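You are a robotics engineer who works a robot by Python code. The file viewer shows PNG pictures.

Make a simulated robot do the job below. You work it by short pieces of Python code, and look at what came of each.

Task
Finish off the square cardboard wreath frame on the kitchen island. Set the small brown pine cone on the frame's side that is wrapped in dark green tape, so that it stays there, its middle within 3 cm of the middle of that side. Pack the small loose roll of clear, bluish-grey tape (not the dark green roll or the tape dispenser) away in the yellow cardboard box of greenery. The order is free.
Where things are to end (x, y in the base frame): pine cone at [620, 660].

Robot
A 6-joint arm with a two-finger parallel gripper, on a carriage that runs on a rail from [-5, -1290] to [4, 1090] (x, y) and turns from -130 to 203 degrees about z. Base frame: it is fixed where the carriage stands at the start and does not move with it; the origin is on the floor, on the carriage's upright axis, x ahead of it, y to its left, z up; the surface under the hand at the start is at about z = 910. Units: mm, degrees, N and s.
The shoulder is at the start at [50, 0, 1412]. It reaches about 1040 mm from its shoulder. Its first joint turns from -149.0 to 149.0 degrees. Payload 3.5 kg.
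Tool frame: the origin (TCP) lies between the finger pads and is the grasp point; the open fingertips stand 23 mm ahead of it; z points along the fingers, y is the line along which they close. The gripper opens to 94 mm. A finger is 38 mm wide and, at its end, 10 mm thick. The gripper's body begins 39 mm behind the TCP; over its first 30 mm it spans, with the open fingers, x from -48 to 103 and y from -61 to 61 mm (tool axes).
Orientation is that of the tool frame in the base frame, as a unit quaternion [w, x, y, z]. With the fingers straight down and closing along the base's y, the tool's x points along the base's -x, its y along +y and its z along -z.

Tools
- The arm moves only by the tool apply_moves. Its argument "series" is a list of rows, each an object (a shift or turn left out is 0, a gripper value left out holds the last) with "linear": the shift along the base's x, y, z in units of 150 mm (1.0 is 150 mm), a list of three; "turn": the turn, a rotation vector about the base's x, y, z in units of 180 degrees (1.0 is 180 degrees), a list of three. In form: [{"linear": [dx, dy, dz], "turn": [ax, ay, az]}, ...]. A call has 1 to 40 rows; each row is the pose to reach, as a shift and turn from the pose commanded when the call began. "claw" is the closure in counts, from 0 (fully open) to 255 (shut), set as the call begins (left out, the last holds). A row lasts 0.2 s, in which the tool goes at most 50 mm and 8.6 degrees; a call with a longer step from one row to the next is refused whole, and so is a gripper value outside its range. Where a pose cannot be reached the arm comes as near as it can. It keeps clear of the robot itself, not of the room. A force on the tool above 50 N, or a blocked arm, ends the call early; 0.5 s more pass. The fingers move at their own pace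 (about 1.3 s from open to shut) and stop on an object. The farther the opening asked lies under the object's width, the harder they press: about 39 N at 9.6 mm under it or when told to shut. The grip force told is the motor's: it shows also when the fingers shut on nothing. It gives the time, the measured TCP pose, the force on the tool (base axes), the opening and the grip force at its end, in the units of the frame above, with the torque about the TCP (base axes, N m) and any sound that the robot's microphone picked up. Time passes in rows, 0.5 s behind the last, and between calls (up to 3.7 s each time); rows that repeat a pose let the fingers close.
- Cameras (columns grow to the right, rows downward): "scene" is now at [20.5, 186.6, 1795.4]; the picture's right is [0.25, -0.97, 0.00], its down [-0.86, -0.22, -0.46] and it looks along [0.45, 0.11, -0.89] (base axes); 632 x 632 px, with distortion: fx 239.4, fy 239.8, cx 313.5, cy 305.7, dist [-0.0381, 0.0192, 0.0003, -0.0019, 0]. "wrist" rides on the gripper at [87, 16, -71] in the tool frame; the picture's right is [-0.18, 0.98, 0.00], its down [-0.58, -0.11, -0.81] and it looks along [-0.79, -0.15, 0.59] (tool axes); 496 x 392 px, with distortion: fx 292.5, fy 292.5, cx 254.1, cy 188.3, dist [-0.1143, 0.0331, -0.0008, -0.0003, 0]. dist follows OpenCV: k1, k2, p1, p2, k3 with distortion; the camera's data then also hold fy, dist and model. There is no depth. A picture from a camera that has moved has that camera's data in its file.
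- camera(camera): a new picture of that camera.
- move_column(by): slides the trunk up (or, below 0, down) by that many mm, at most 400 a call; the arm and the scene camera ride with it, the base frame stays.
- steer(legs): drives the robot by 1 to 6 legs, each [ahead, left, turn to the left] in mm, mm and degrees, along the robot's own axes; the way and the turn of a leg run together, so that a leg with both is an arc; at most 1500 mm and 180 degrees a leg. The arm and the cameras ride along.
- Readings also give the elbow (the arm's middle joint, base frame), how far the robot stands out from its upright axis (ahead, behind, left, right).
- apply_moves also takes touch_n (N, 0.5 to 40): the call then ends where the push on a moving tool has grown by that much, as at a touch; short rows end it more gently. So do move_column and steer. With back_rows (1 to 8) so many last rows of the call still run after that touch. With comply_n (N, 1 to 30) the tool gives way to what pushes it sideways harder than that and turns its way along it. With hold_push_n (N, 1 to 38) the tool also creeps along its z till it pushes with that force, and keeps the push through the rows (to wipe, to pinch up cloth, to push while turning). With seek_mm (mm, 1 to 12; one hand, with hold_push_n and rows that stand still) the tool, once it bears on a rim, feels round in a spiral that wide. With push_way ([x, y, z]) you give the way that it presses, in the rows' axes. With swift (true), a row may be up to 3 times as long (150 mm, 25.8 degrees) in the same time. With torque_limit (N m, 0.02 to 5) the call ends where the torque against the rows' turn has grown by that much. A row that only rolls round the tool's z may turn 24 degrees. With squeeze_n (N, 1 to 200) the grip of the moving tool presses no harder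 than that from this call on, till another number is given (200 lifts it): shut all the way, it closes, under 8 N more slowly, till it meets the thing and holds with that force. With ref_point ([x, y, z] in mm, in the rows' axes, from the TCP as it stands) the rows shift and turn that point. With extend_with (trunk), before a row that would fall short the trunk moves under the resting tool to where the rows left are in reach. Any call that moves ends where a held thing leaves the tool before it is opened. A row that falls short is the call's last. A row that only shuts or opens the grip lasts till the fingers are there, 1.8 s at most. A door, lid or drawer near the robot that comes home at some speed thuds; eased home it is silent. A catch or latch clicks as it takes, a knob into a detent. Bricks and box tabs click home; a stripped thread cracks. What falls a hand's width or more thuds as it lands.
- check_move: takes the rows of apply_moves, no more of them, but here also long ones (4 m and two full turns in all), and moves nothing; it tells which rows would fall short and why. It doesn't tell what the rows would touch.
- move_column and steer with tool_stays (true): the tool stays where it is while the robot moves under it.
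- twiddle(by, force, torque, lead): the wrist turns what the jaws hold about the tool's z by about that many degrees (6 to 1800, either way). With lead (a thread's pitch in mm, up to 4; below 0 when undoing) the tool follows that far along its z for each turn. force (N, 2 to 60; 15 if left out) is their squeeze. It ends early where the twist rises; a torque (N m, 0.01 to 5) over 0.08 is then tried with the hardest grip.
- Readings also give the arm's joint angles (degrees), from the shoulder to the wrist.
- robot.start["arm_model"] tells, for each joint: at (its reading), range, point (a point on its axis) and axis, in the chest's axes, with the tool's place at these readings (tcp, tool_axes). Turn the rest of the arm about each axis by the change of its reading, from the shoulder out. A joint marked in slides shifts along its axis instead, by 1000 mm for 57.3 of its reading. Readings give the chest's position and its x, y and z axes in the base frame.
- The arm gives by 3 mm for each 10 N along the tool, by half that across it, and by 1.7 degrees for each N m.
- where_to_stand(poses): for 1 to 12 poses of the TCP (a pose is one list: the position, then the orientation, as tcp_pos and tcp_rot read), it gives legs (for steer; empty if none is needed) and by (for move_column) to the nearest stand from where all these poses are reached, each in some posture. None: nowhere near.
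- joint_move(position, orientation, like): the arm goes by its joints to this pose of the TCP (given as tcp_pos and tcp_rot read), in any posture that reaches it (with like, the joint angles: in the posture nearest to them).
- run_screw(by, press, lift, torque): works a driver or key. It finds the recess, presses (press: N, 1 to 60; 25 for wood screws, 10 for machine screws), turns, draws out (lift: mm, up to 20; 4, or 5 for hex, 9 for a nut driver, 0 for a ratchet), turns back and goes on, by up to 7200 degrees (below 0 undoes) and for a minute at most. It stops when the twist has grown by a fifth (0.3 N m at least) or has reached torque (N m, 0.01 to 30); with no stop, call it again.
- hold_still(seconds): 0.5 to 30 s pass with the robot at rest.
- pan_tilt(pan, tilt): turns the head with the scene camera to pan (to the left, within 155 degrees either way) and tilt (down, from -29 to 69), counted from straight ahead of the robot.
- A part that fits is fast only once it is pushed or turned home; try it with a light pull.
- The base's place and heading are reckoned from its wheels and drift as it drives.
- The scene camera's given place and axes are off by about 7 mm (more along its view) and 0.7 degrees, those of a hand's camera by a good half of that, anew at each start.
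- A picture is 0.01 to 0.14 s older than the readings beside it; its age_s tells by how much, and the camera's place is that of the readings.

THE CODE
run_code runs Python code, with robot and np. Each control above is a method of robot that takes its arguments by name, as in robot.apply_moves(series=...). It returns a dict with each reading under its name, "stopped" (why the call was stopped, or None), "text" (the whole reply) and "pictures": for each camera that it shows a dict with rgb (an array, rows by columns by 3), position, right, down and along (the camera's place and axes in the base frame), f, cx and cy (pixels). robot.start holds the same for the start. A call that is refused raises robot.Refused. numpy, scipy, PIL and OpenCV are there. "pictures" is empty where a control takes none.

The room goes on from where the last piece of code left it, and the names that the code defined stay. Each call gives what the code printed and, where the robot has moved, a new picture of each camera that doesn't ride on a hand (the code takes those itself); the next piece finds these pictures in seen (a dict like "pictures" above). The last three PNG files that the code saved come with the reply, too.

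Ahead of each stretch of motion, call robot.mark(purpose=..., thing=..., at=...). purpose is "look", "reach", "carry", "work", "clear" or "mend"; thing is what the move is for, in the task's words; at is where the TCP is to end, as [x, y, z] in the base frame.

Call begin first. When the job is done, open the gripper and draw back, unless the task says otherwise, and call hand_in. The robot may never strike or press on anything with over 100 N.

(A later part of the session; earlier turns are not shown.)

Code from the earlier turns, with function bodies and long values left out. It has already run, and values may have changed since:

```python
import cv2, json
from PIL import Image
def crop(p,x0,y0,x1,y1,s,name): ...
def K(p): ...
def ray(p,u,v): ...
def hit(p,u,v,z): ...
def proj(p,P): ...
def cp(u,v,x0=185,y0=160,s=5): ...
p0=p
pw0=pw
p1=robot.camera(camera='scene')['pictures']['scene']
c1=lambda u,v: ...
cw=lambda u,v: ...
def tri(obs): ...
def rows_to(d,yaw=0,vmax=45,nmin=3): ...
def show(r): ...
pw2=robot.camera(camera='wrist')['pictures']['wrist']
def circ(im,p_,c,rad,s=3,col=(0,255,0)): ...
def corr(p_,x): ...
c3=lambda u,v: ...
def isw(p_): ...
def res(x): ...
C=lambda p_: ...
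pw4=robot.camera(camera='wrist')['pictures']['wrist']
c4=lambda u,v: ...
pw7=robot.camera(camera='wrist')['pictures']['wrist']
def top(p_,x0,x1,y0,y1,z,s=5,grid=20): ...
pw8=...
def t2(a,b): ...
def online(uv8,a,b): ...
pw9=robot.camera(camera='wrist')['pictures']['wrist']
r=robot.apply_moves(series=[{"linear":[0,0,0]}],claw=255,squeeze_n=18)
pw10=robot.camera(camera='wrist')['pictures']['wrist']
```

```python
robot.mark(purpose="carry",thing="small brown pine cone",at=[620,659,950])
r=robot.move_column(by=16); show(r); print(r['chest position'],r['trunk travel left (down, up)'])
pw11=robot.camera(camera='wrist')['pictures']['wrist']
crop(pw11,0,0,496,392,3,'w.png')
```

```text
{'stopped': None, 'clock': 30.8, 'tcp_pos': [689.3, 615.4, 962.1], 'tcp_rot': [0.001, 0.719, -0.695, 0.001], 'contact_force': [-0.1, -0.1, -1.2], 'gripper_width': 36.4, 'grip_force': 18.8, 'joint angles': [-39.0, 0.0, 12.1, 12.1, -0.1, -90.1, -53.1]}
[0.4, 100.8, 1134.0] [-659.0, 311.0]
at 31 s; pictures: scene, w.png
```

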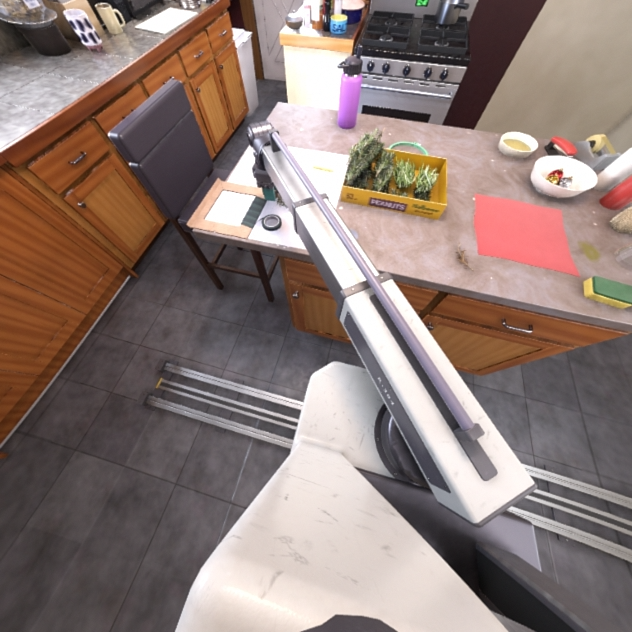

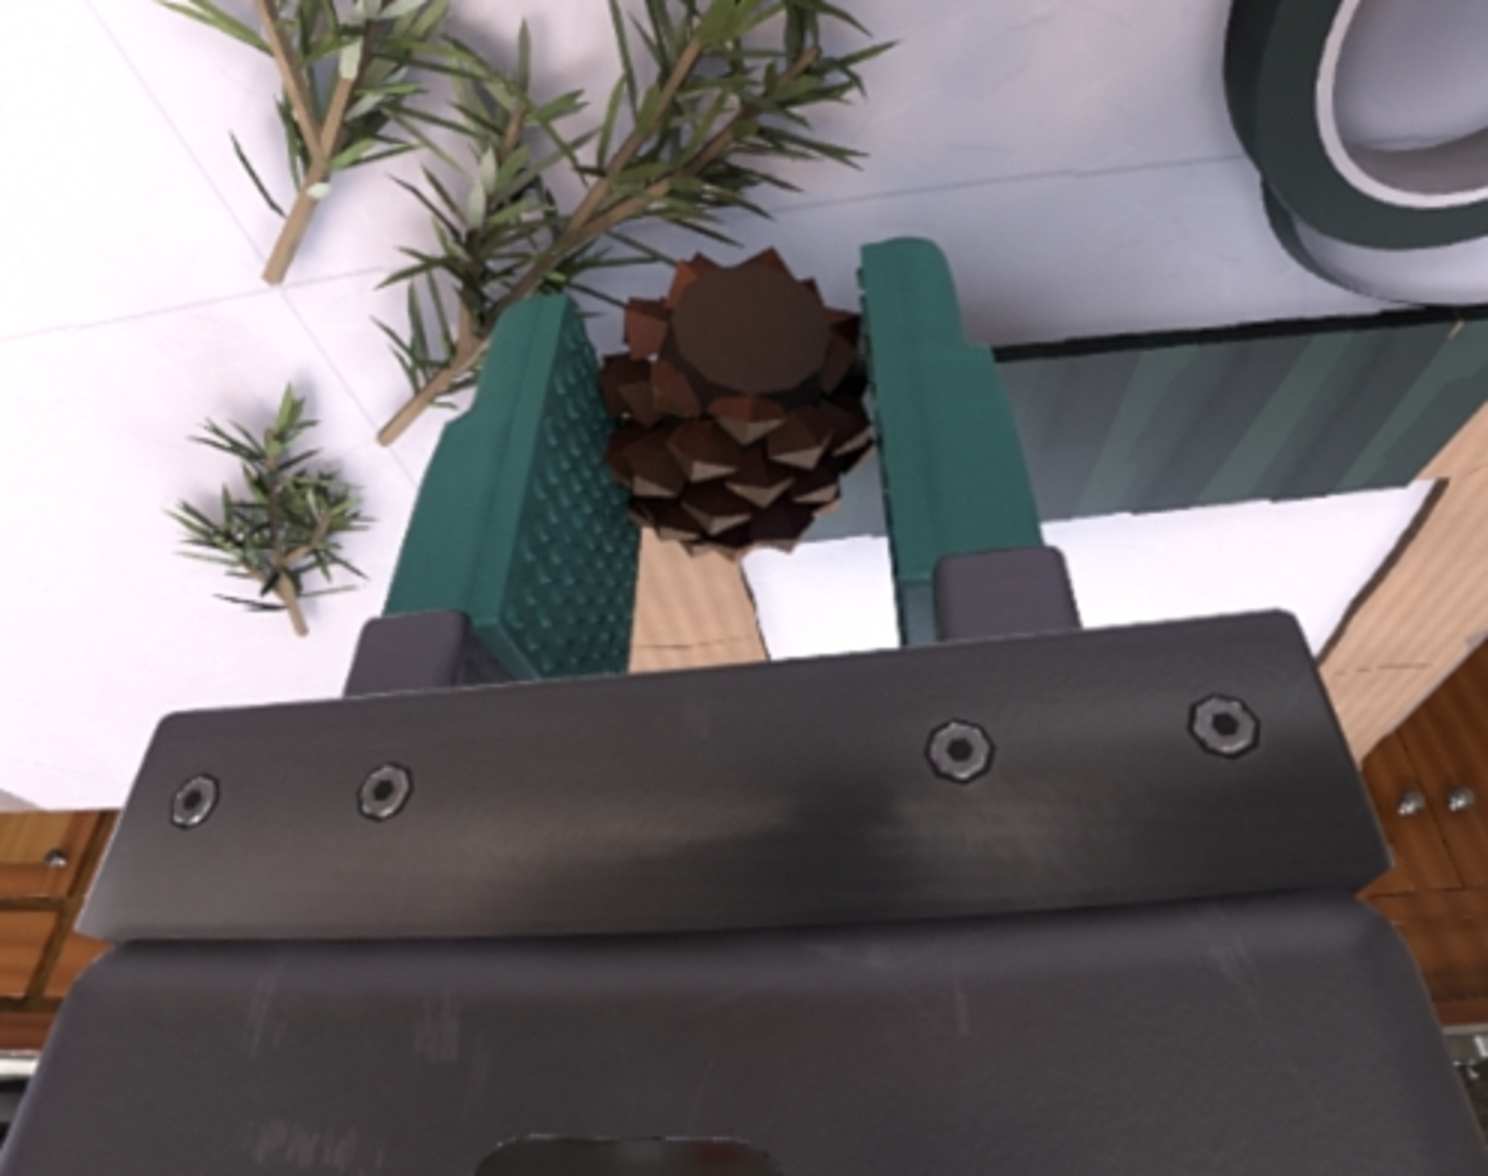

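```python
robot.mark(purpose="carry",thing="small brown pine cone",at=[620,660,950])
cur=np.array([689.5,615.0])
r=robot.apply_moves(series=rows_to([620-cur[0],660-cur[1],0],vmax=22)); show(r)
if r['stopped'] is None and r['gripper_width']>32:
    r=robot.move_column(by=-13,touch_n=2.5); show(r); print(r['chest position'],r['trunk travel left (down, up)'])
pw12=robot.camera(camera='wrist')['pictures']['wrist']
crop(pw12,0,0,496,392,3,'w.png')
```

```text
{'stopped': None, 'clock': 32.4, 'tcp_pos': [620.4, 660.7, 961.1], 'tcp_rot': [0.001, 0.719, -0.695, 0.001], 'contact_force': [-0.1, 0.7, 0.1], 'gripper_width': 36.4, 'grip_force': 18.6, 'joint angles': [-44.5, 0.0, 11.4, 11.4, -0.1, -90.1, -47.5]}
{'stopped': 'the force on the tool changed by as much as was asked; the commanded pose is now the measured one', 'clock': 34.1, 'tcp_pos': [621.0, 661.4, 949.9], 'tcp_rot': [0.001, 0.719, -0.695, 0.001], 'contact_force': [0.2, 0.0, 3.0], 'gripper_width': 36.4, 'grip_force': 18.7, 'joint angles': [-44.5, 0.0, 11.4, 11.4, -0.1, -90.1, -47.5]}
[-0.6, 100.0, 1121.9] [-647.0, 323.0]
at 34 s; pictures: scene, w.png
```

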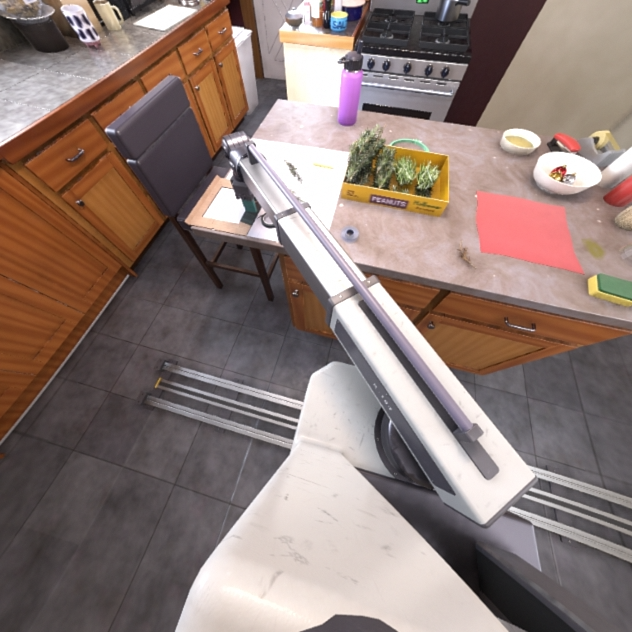

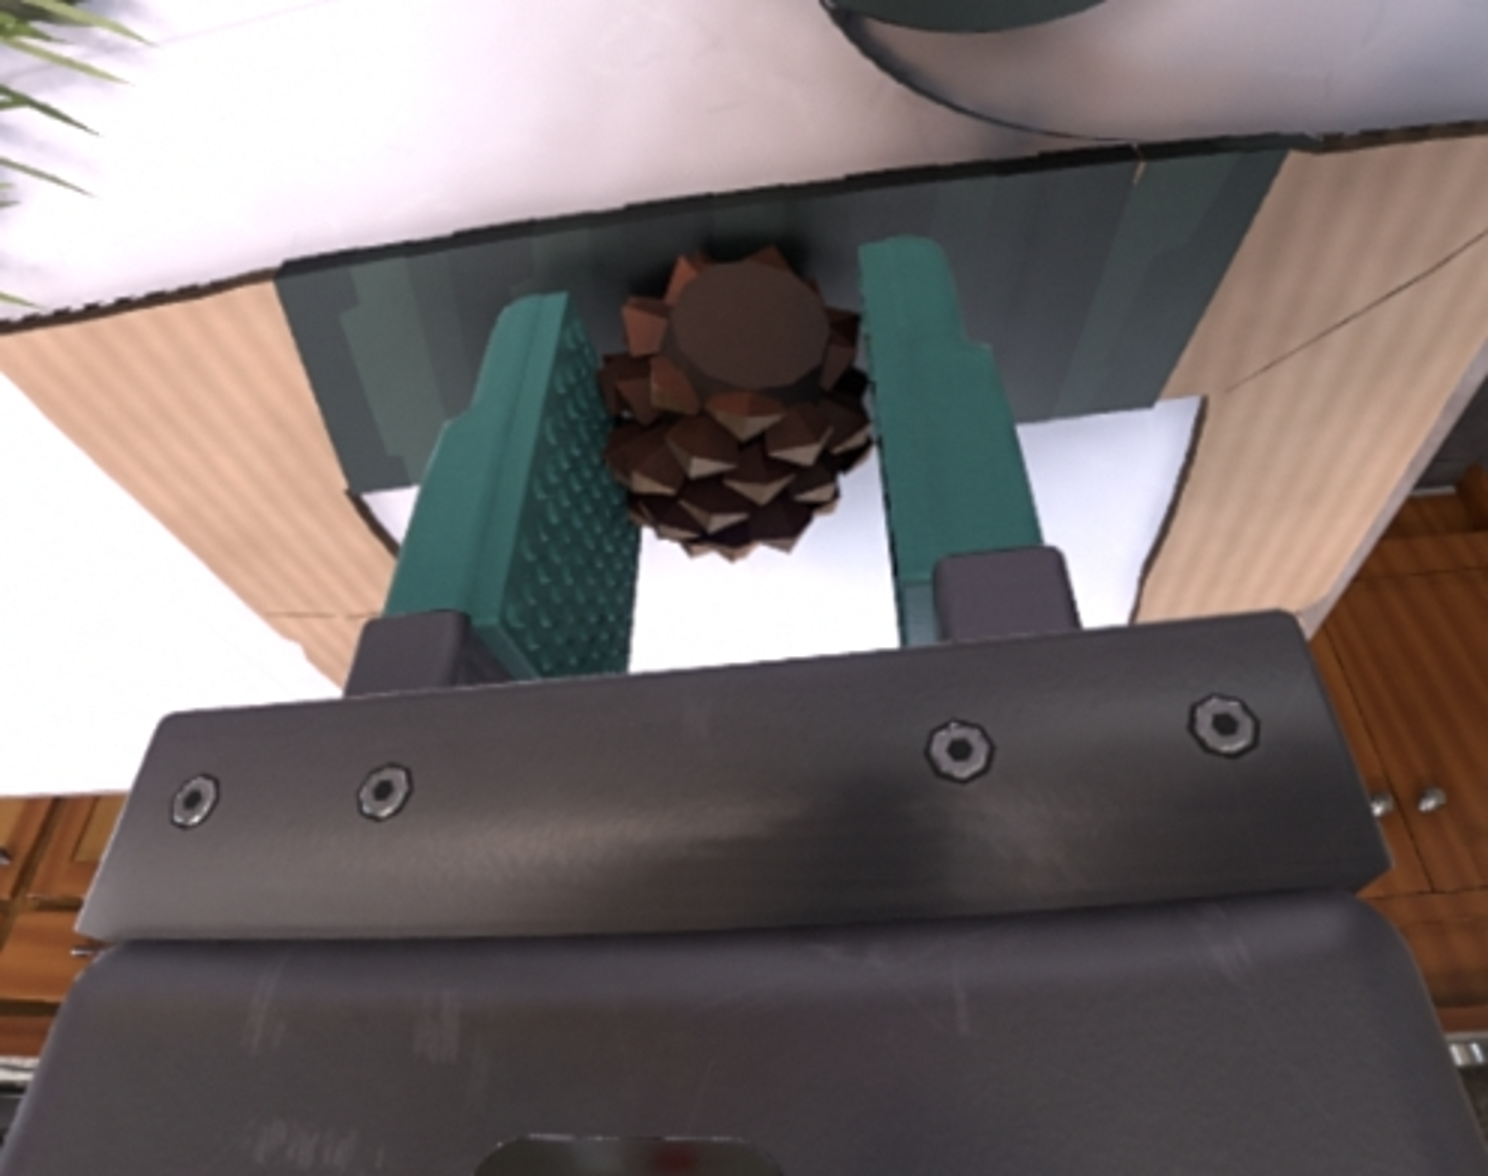

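```python
p12=seen['scene']
robot.mark(purpose="clear",thing="small brown pine cone",at=[620,661,950])
r=robot.apply_moves(series=[{"linear":[0,0,0]}],claw=122); show(r)
pw13=robot.camera(camera='wrist')['pictures']['wrist']
crop(pw13,130,50,370,230,5,'w.png')
```

```text
{'stopped': None, 'clock': 34.8, 'tcp_pos': [621.0, 661.3, 949.7], 'tcp_rot': [0.001, 0.719, -0.695, 0.001], 'contact_force': [0.2, 0.5, -0.9], 'gripper_width': 49.6, 'grip_force': 0.1, 'joint angles': [-44.5, 0.0, 11.4, 11.4, 0.0, -90.1, -47.5]}
at 35 s; pictures: scene, w.png
```

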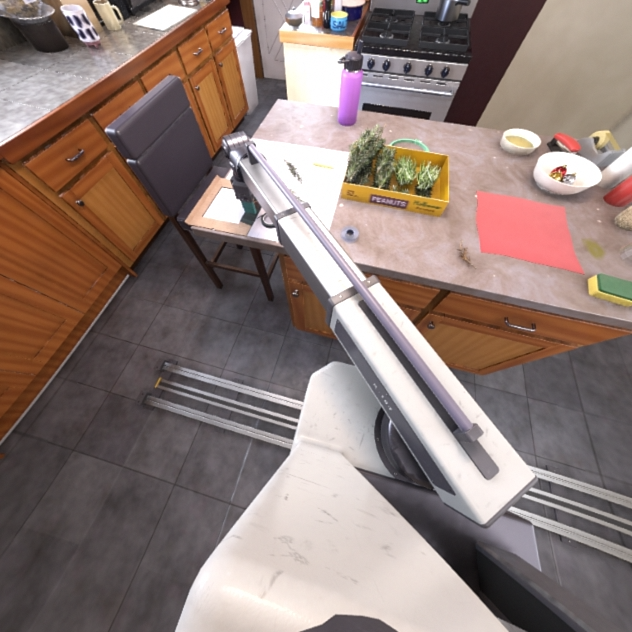

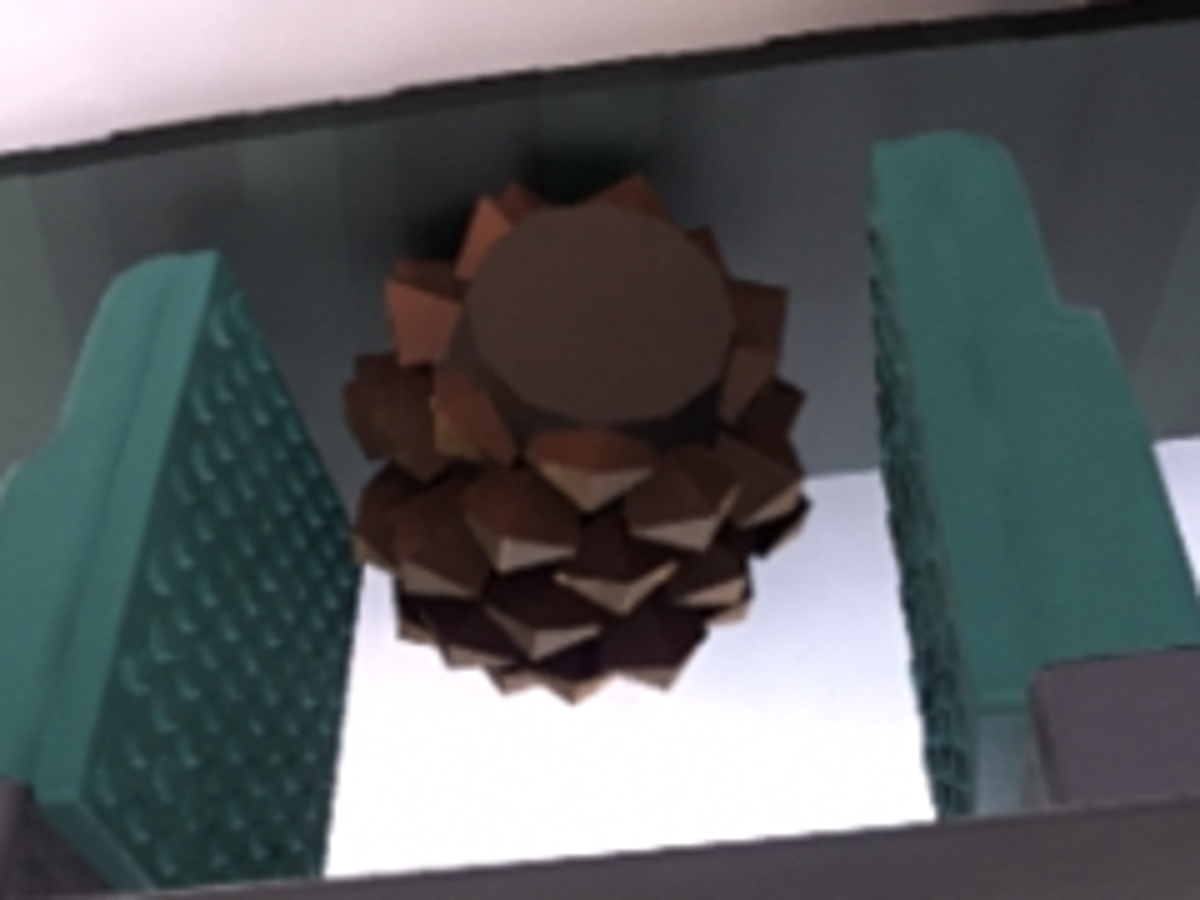

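```python
pw14=robot.camera(camera='wrist')['pictures']['wrist']
crop(pw14,130,50,370,230,5,'w2.png')
```

```text
at 35 s; pictures: w2.png
```

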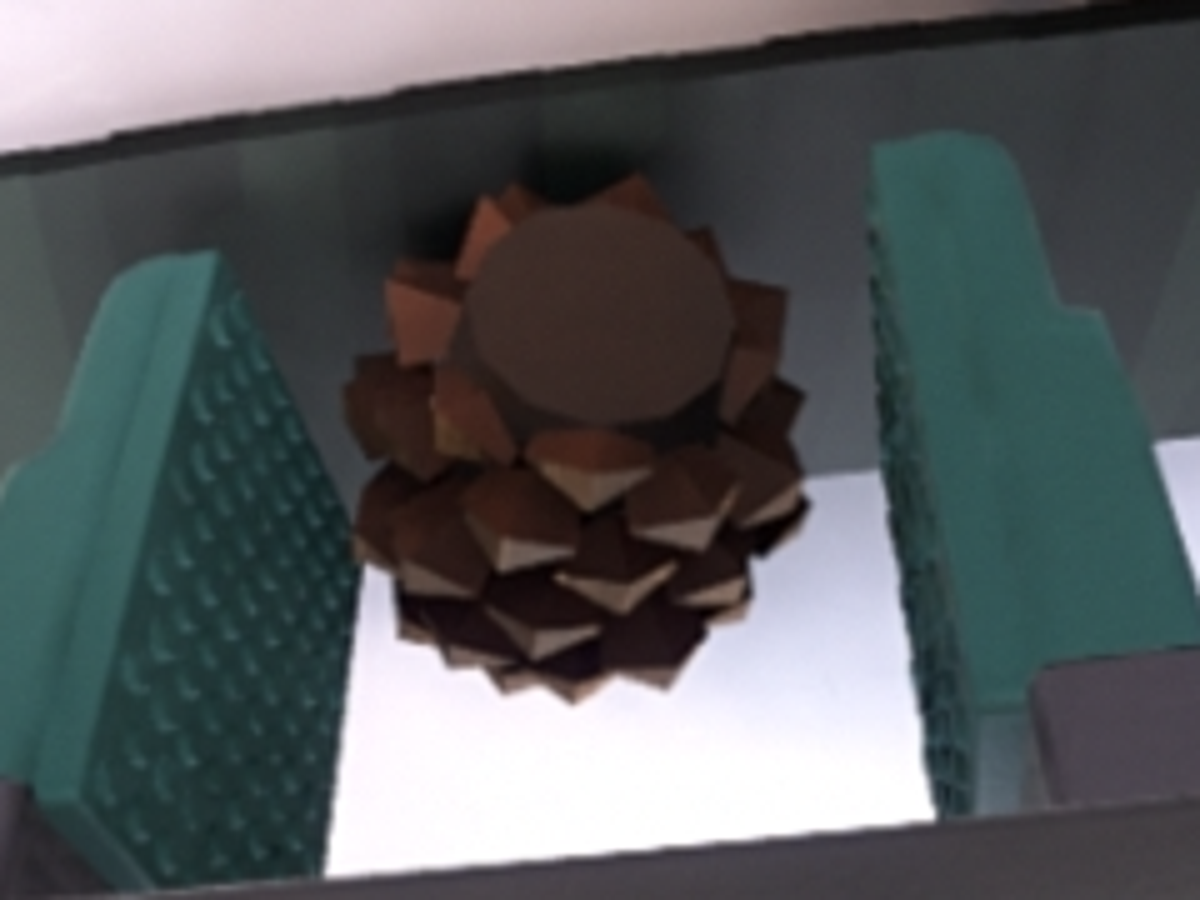

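```python
robot.mark(purpose="clear",thing="small brown pine cone",at=[620,661,995])
r=robot.move_column(by=45); show(r)
pw15=robot.camera(camera='wrist')['pictures']['wrist']
crop(pw15,0,0,496,392,2,'w.png')
print('tape',tri([(C(pw2),cp(1215,540,200,0,6)),(C(pw4),cw(890,369))]))
for z in (924,927,930,933): print(z,hit(C(pw2),*cp(1215,540,200,0,6),z),hit(C(pw4),*cw(890,369),z))
Image.fromarray(np.vstack([np.hstack([top(pw2,530,640,260,370,z,5),top(pw4,530,640,260,370,z,5)]) for z in (911,930)])).save('a.png')
Image.fromarray(np.vstack([np.hstack([top(p0,730,1050,0,260,914,2),top(p1,730,1050,0,260,914,2),top(pw0,730,1050,0,260,914,2)]),np.hstack([top(p0,730,1050,0,260,945,2),top(p12,730,1050,0,260,945,2),top(pw0,730,1050,0,260,945,2)])])).save('b.png')
```

```text
{'stopped': None, 'clock': 35.8, 'tcp_pos': [620.0, 660.2, 996.6], 'tcp_rot': [0.001, 0.719, -0.695, 0.001], 'contact_force': [-0.1, 0.6, 0.2], 'gripper_width': 49.6, 'grip_force': 0.0, 'joint angles': [-44.5, 0.0, 11.4, 11.4, -0.1, -90.1, -47.5]}
tape [585.43 317.1  926.43]
924 [587.55 317.84 924.  ] [588.92 319.68 924.  ]
927 [585.2  316.41 927.  ] [584.35 317.02 927.  ]
930 [582.85 314.99 930.  ] [579.78 314.35 930.  ]
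933 [580.5  313.57 933.  ] [575.22 311.69 933.  ]
at 36 s; pictures: scene, w.png, a.png, b.png
```

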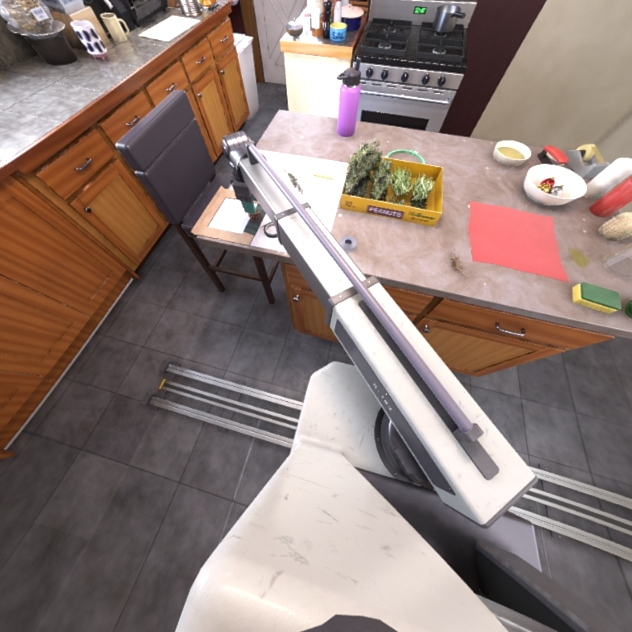

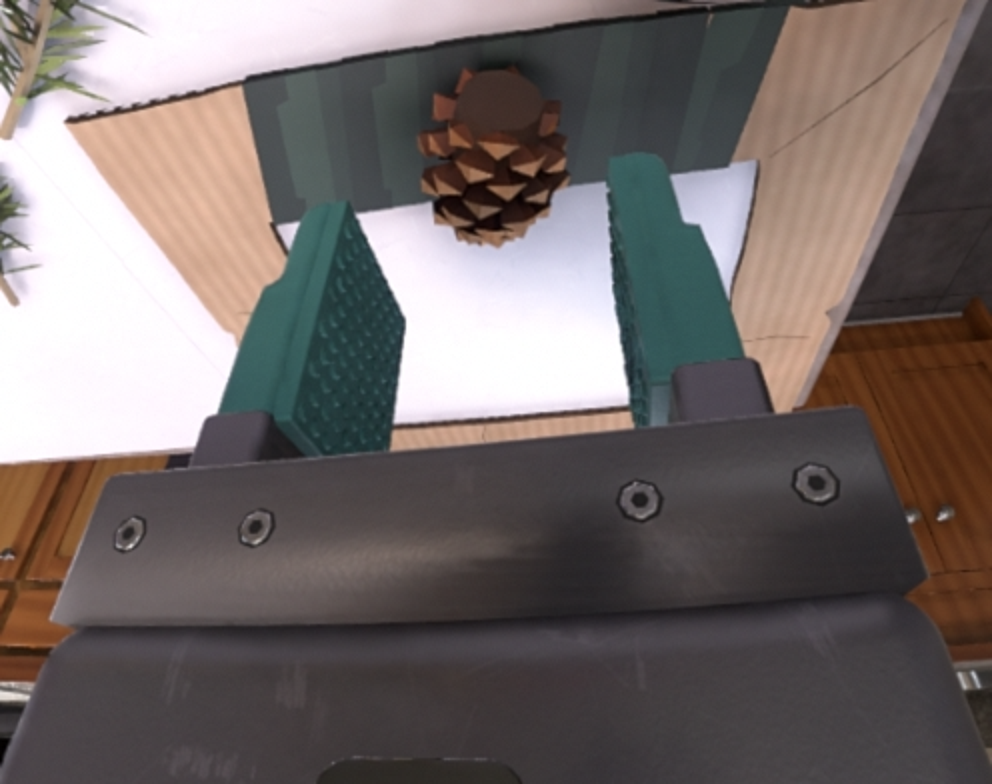

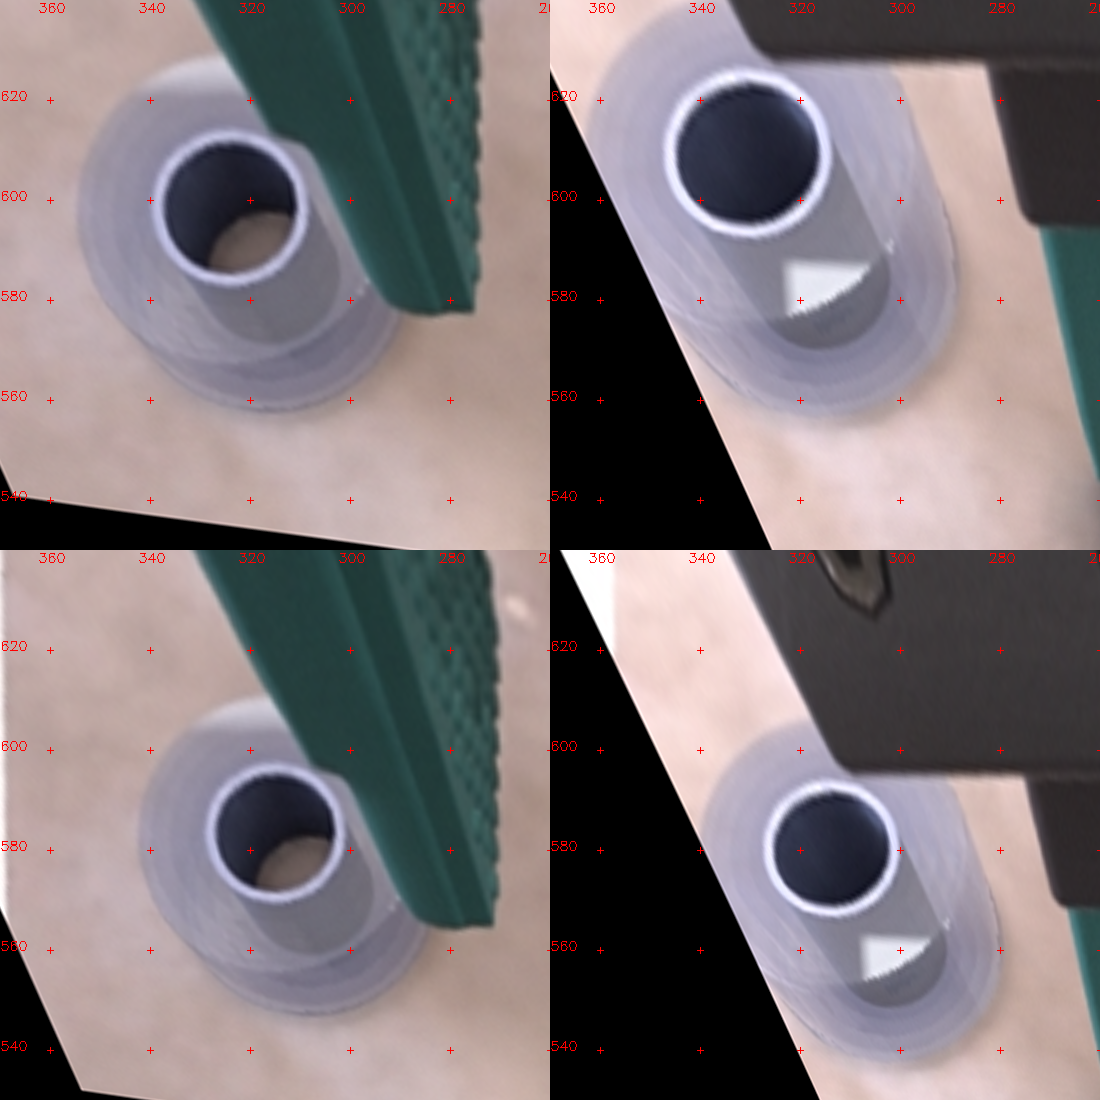

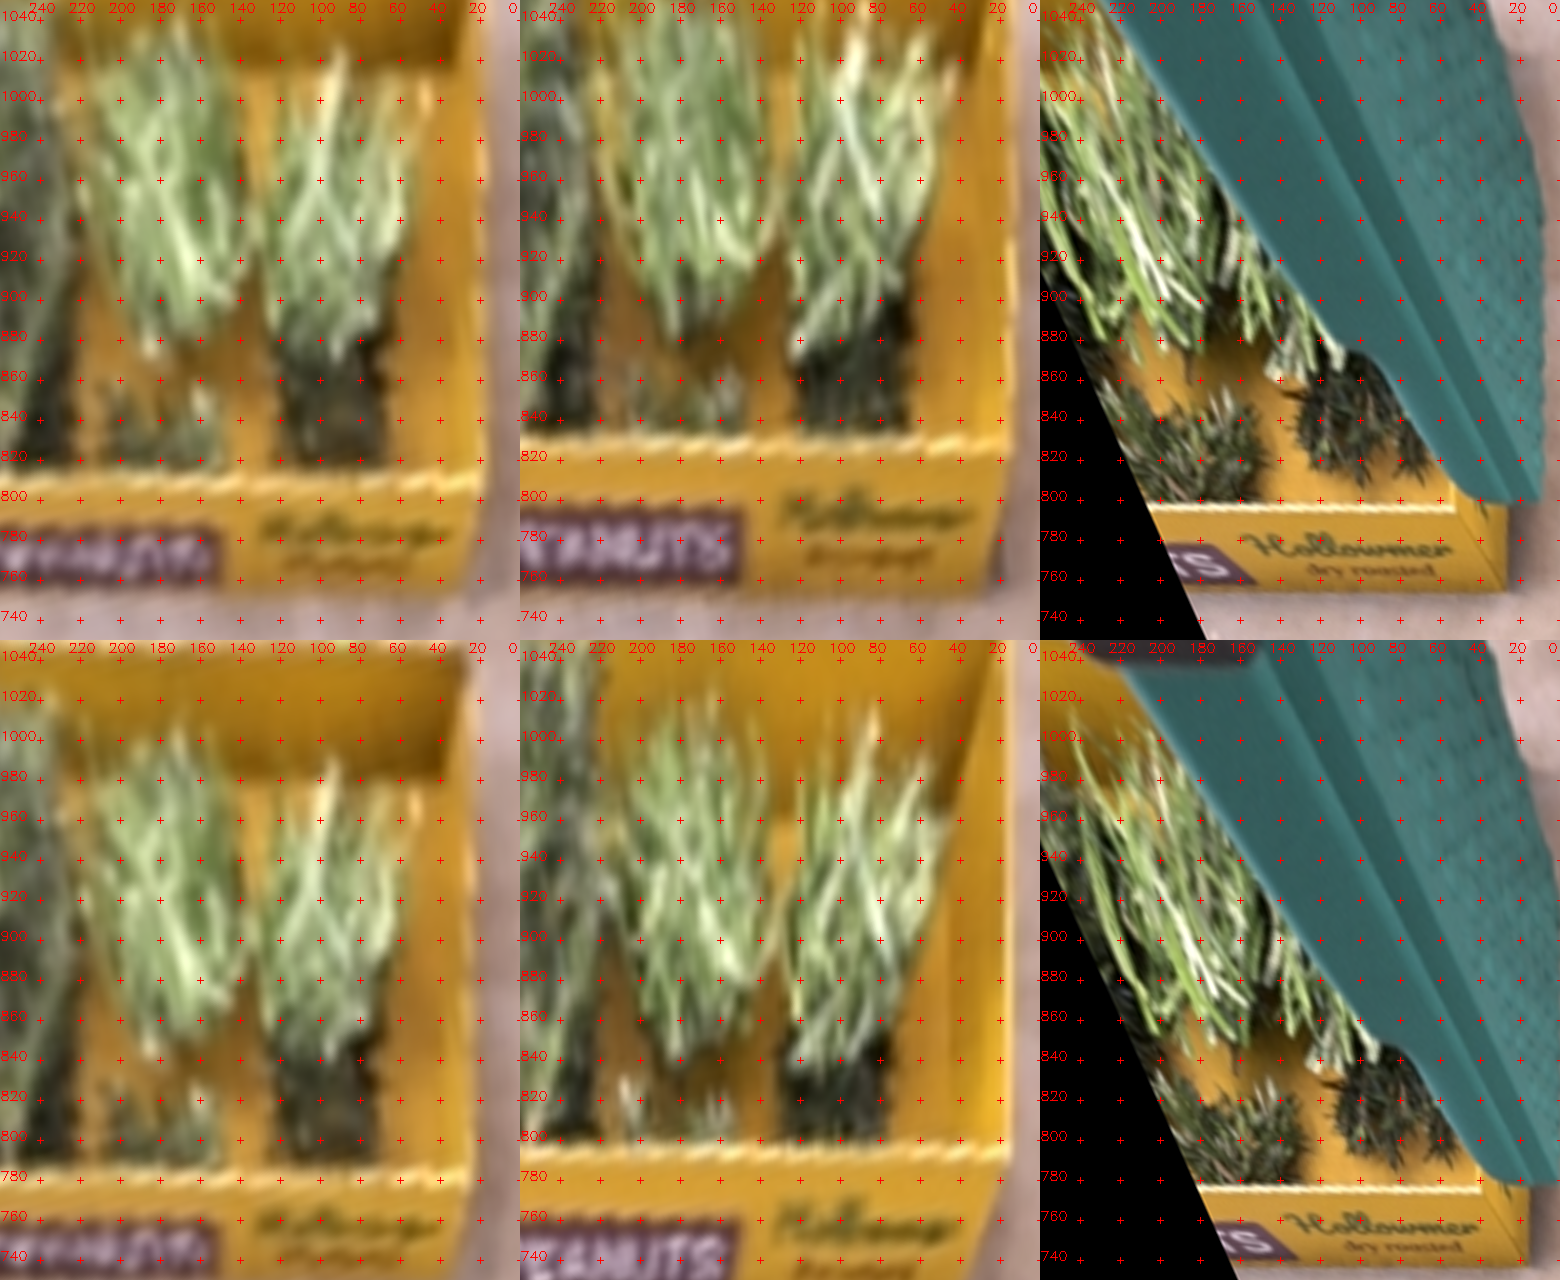

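```python
robot.mark(purpose="reach",thing="small roll of clear tape",at=[585,316,938])
cur=np.array([620.4,660.7])
rows=rows_to([585-cur[0],316.5-cur[1],0],yaw=-92)
ck=robot.check_move(series=rows)['text'];print(ck)
r=robot.apply_moves(series=rows,claw=40); show(r); print(r['trunk travel left (down, up)'])
pw16=robot.camera(camera='wrist')['pictures']['wrist']
im=cv2.resize(pw16['rgb'],None,fx=3,fy=3,interpolation=cv2.INTER_CUBIC)
T=np.array(r['tcp_pos'])
circ(im,C(pw16),[T[0],T[1],927],27.5);circ(im,C(pw16),[T[0],T[1],927],14);circ(im,C(pw16),[T[0],T[1],911],27.5,col=(255,0,0))
Image.fromarray(im).save('w.png')
crop(pw0,366,15,496,185,7,'b.png')
```

```text
every row is in reach
{'stopped': None, 'clock': 39.8, 'tcp_pos': [584.8, 316.7, 993.8], 'tcp_rot': [-0.001, 0.0, 1.0, 0.0], 'contact_force': [-0.3, 0.8, -0.2], 'gripper_width': 79.7, 'grip_force': 0.1, 'joint angles': [-22.1, 0.0, 5.1, 5.1, -0.1, -90.1, 22.2]}
[-692.0, 278.0]
at 40 s; pictures: scene, w.png, b.png
```

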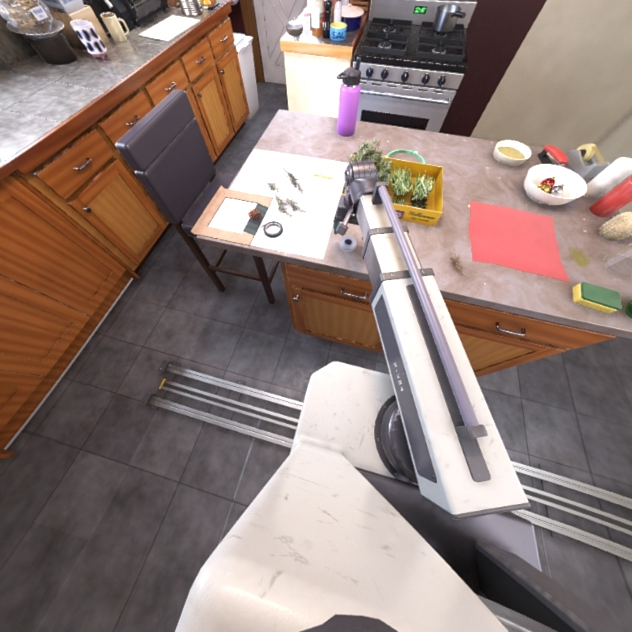

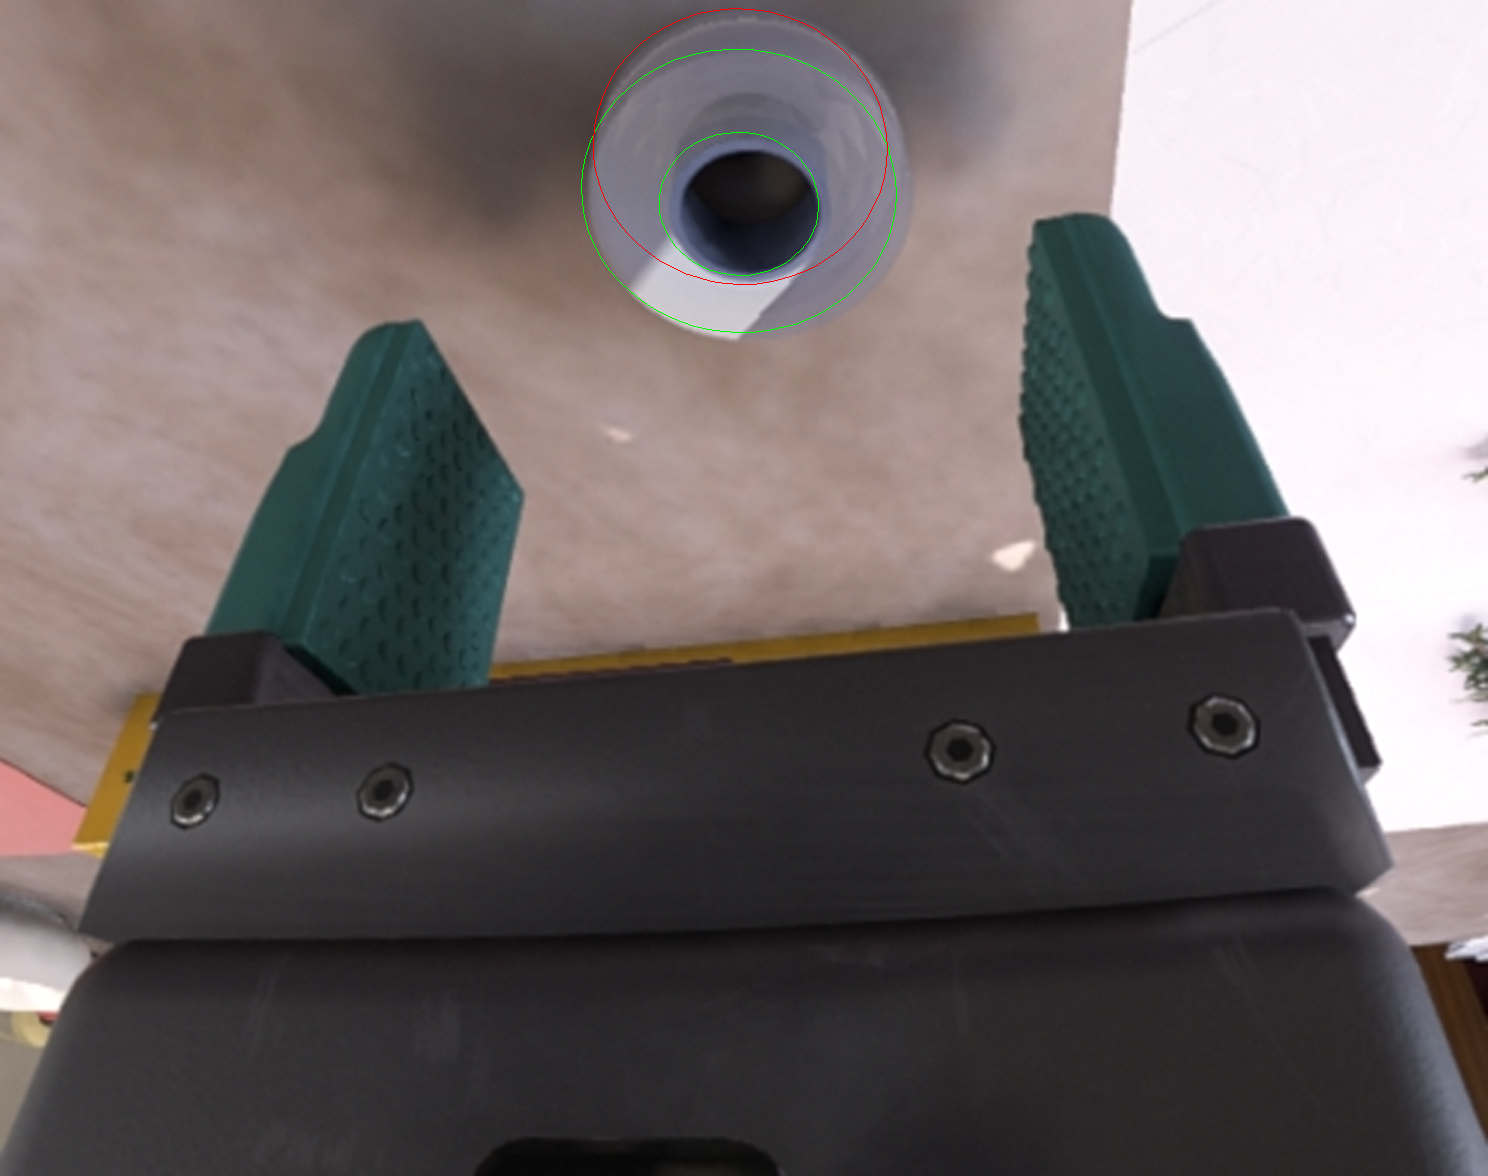

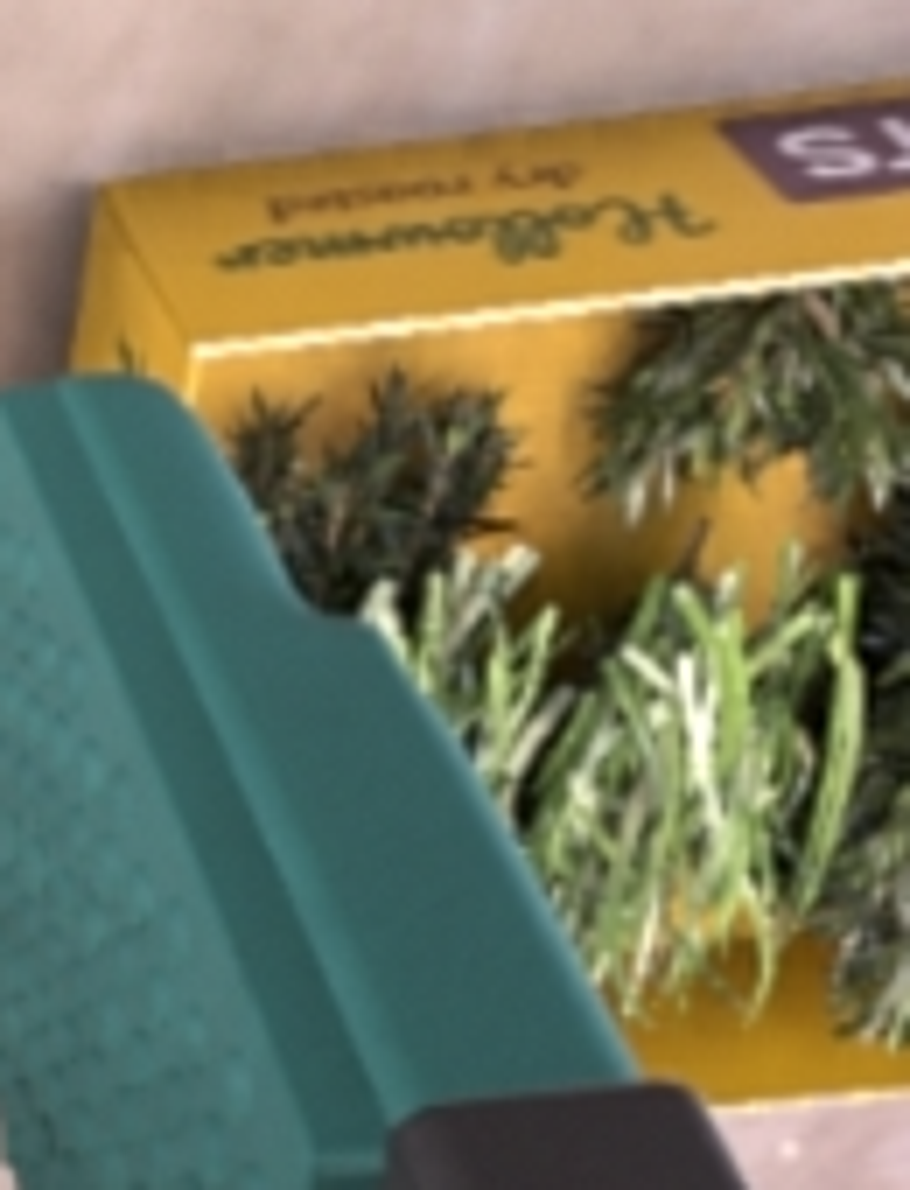

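```python
p16=seen['scene']
robot.mark(purpose="reach",thing="small roll of clear tape",at=[585,317,938])
r=robot.move_column(by=-56); show(r)
if r['stopped'] is None:
    r=robot.apply_moves(series=[{"linear":[0,0,0]}],claw=255,squeeze_n=20); show(r)
pw17=robot.camera(camera='wrist')['pictures']['wrist']
im=cv2.resize(pw17['rgb'],None,fx=3,fy=3,interpolation=cv2.INTER_CUBIC)
T=np.array(r['tcp_pos'])
circ(im,C(pw17),[T[0],T[1],927],27.5);circ(im,C(pw17),[T[0],T[1],927],14);circ(im,C(pw17),[T[0],T[1],911],27.5,col=(255,0,0))
Image.fromarray(im).save('w.png')
print('box corner bottom',hit(C(pw16),*c3(138,695),911),'top',tri([(C(pw16),c3(73,846)),(C(pw0),cp(190,347,366,15,7))]),'left',hit(C(pw16),*c3(1037,613),911))
```

```text
{'stopped': None, 'clock': 41.0, 'tcp_pos': [583.6, 316.7, 938.4], 'tcp_rot': [-0.001, -0.001, 1.0, -0.001], 'contact_force': [0.1, -0.6, 0.2], 'gripper_width': 79.7, 'grip_force': 0.1, 'joint angles': [-22.1, 0.0, 5.1, 5.1, -0.1, -90.2, 22.1]}
{'stopped': None, 'clock': 42.8, 'tcp_pos': [583.7, 316.8, 938.3], 'tcp_rot': [-0.001, -0.001, 1.0, -0.001], 'contact_force': [0.4, 0.6, 0.3], 'gripper_width': 56.8, 'grip_force': 18.3, 'joint angles': [-22.1, 0.0, 5.1, 5.1, -0.1, -90.2, 22.1]}
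box corner bottom [751.71  33.25 911.  ] top [756.16  27.98 971.88] left [753.99 381.39 911.  ]
at 43 s; pictures: scene, w.png
```

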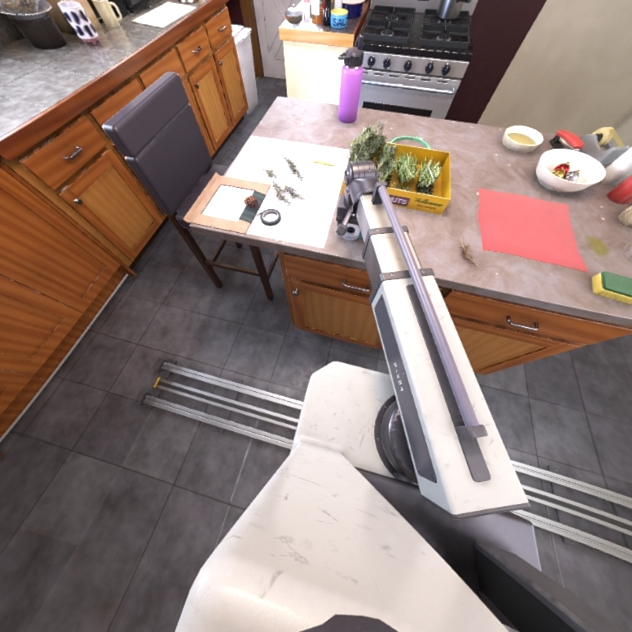

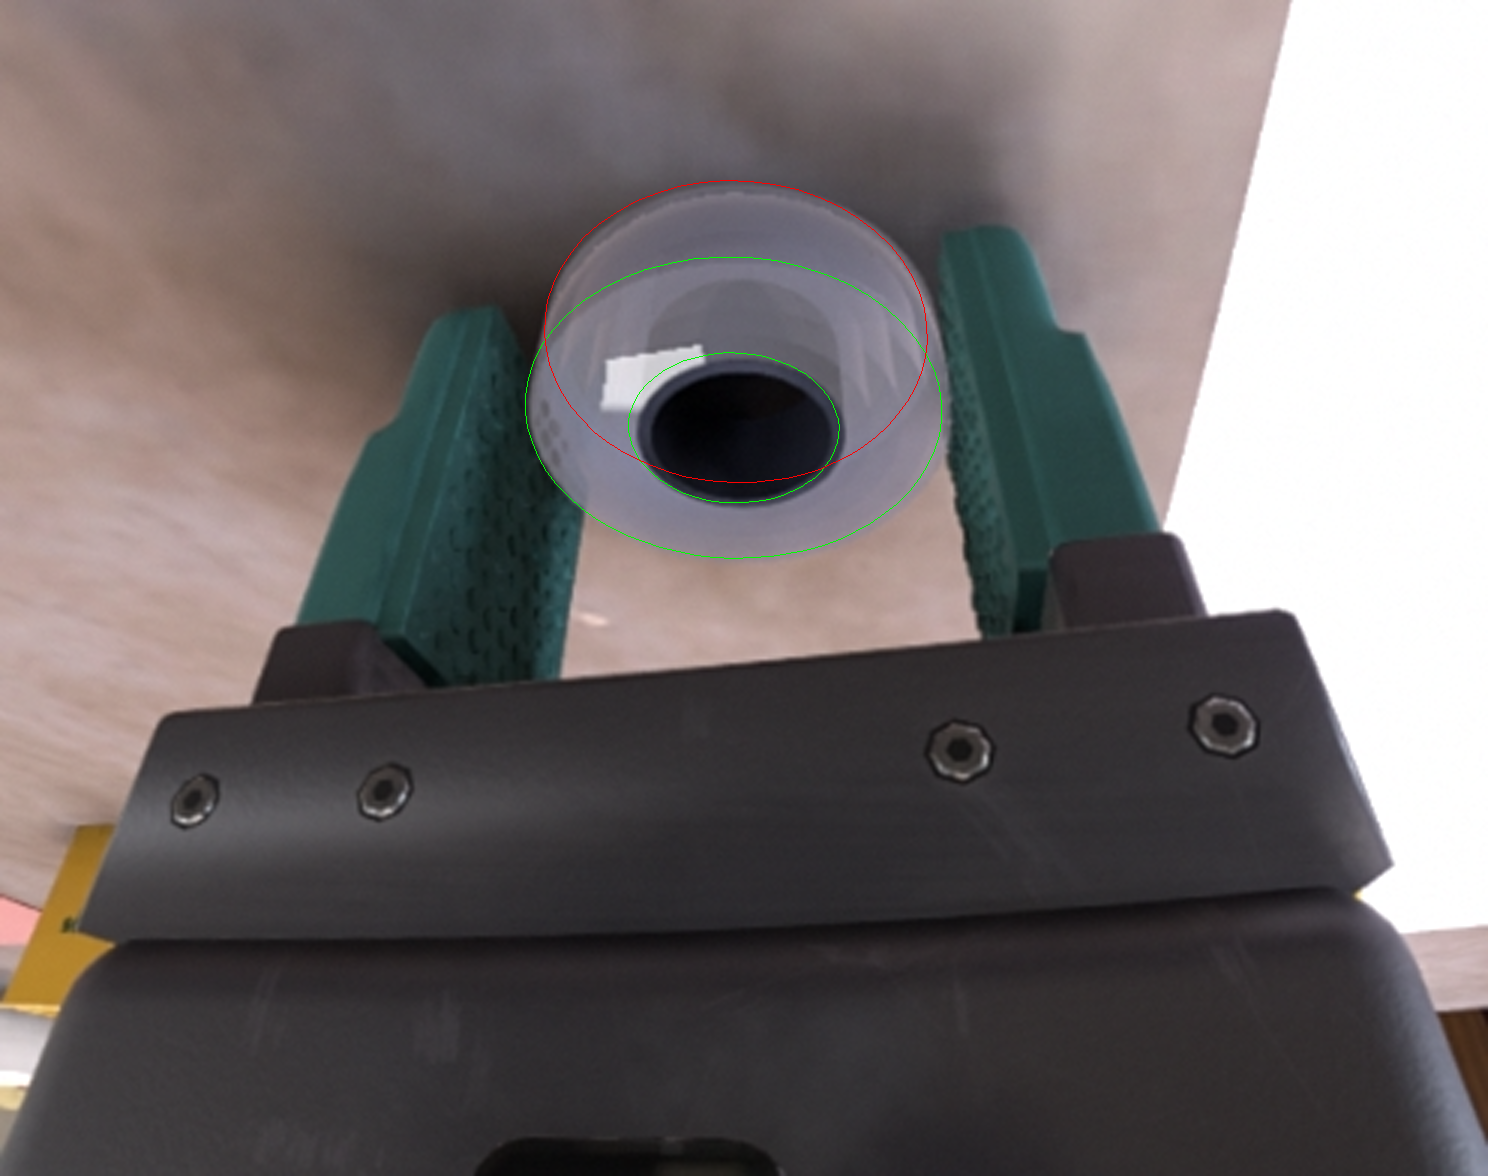

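```python
robot.mark(purpose="carry",thing="small roll of clear tape",at=[790,83,943])
r=robot.move_column(by=85); show(r)
if r['stopped'] is None and r['gripper_width']>52:
    r=robot.apply_moves(series=rows_to([790-584.5,83-316.7,0],vmax=36)); show(r); print(r['trunk travel left (down, up)'])
pw18=robot.camera(camera='wrist')['pictures']['wrist']
crop(pw18,0,0,496,392,3,'w.png')
Image.fromarray(np.hstack([top(pw18,730,900,0,190,972,4),top(pw18,730,900,0,190,920,4)])).save('a.png')
```

```text
{'stopped': None, 'clock': 44.4, 'tcp_pos': [584.7, 316.3, 1023.5], 'tcp_rot': [-0.001, -0.001, 1.0, -0.001], 'contact_force': [-0.4, 0.5, -0.2], 'gripper_width': 56.8, 'grip_force': 18.0, 'joint angles': [-22.1, 0.0, 5.1, 5.1, -0.1, -90.2, 22.2]}
{'stopped': None, 'clock': 47.3, 'tcp_pos': [790.1, 82.8, 1023.0], 'tcp_rot': [-0.001, -0.001, 1.0, -0.001], 'contact_force': [-0.5, -0.1, 0.2], 'gripper_width': 56.8, 'grip_force': 18.4, 'joint angles': [1.3, 0.0, 9.8, 9.8, -0.2, -90.1, -1.3]}
[-721.0, 249.0]
at 47 s; pictures: scene, w.png, a.png
```

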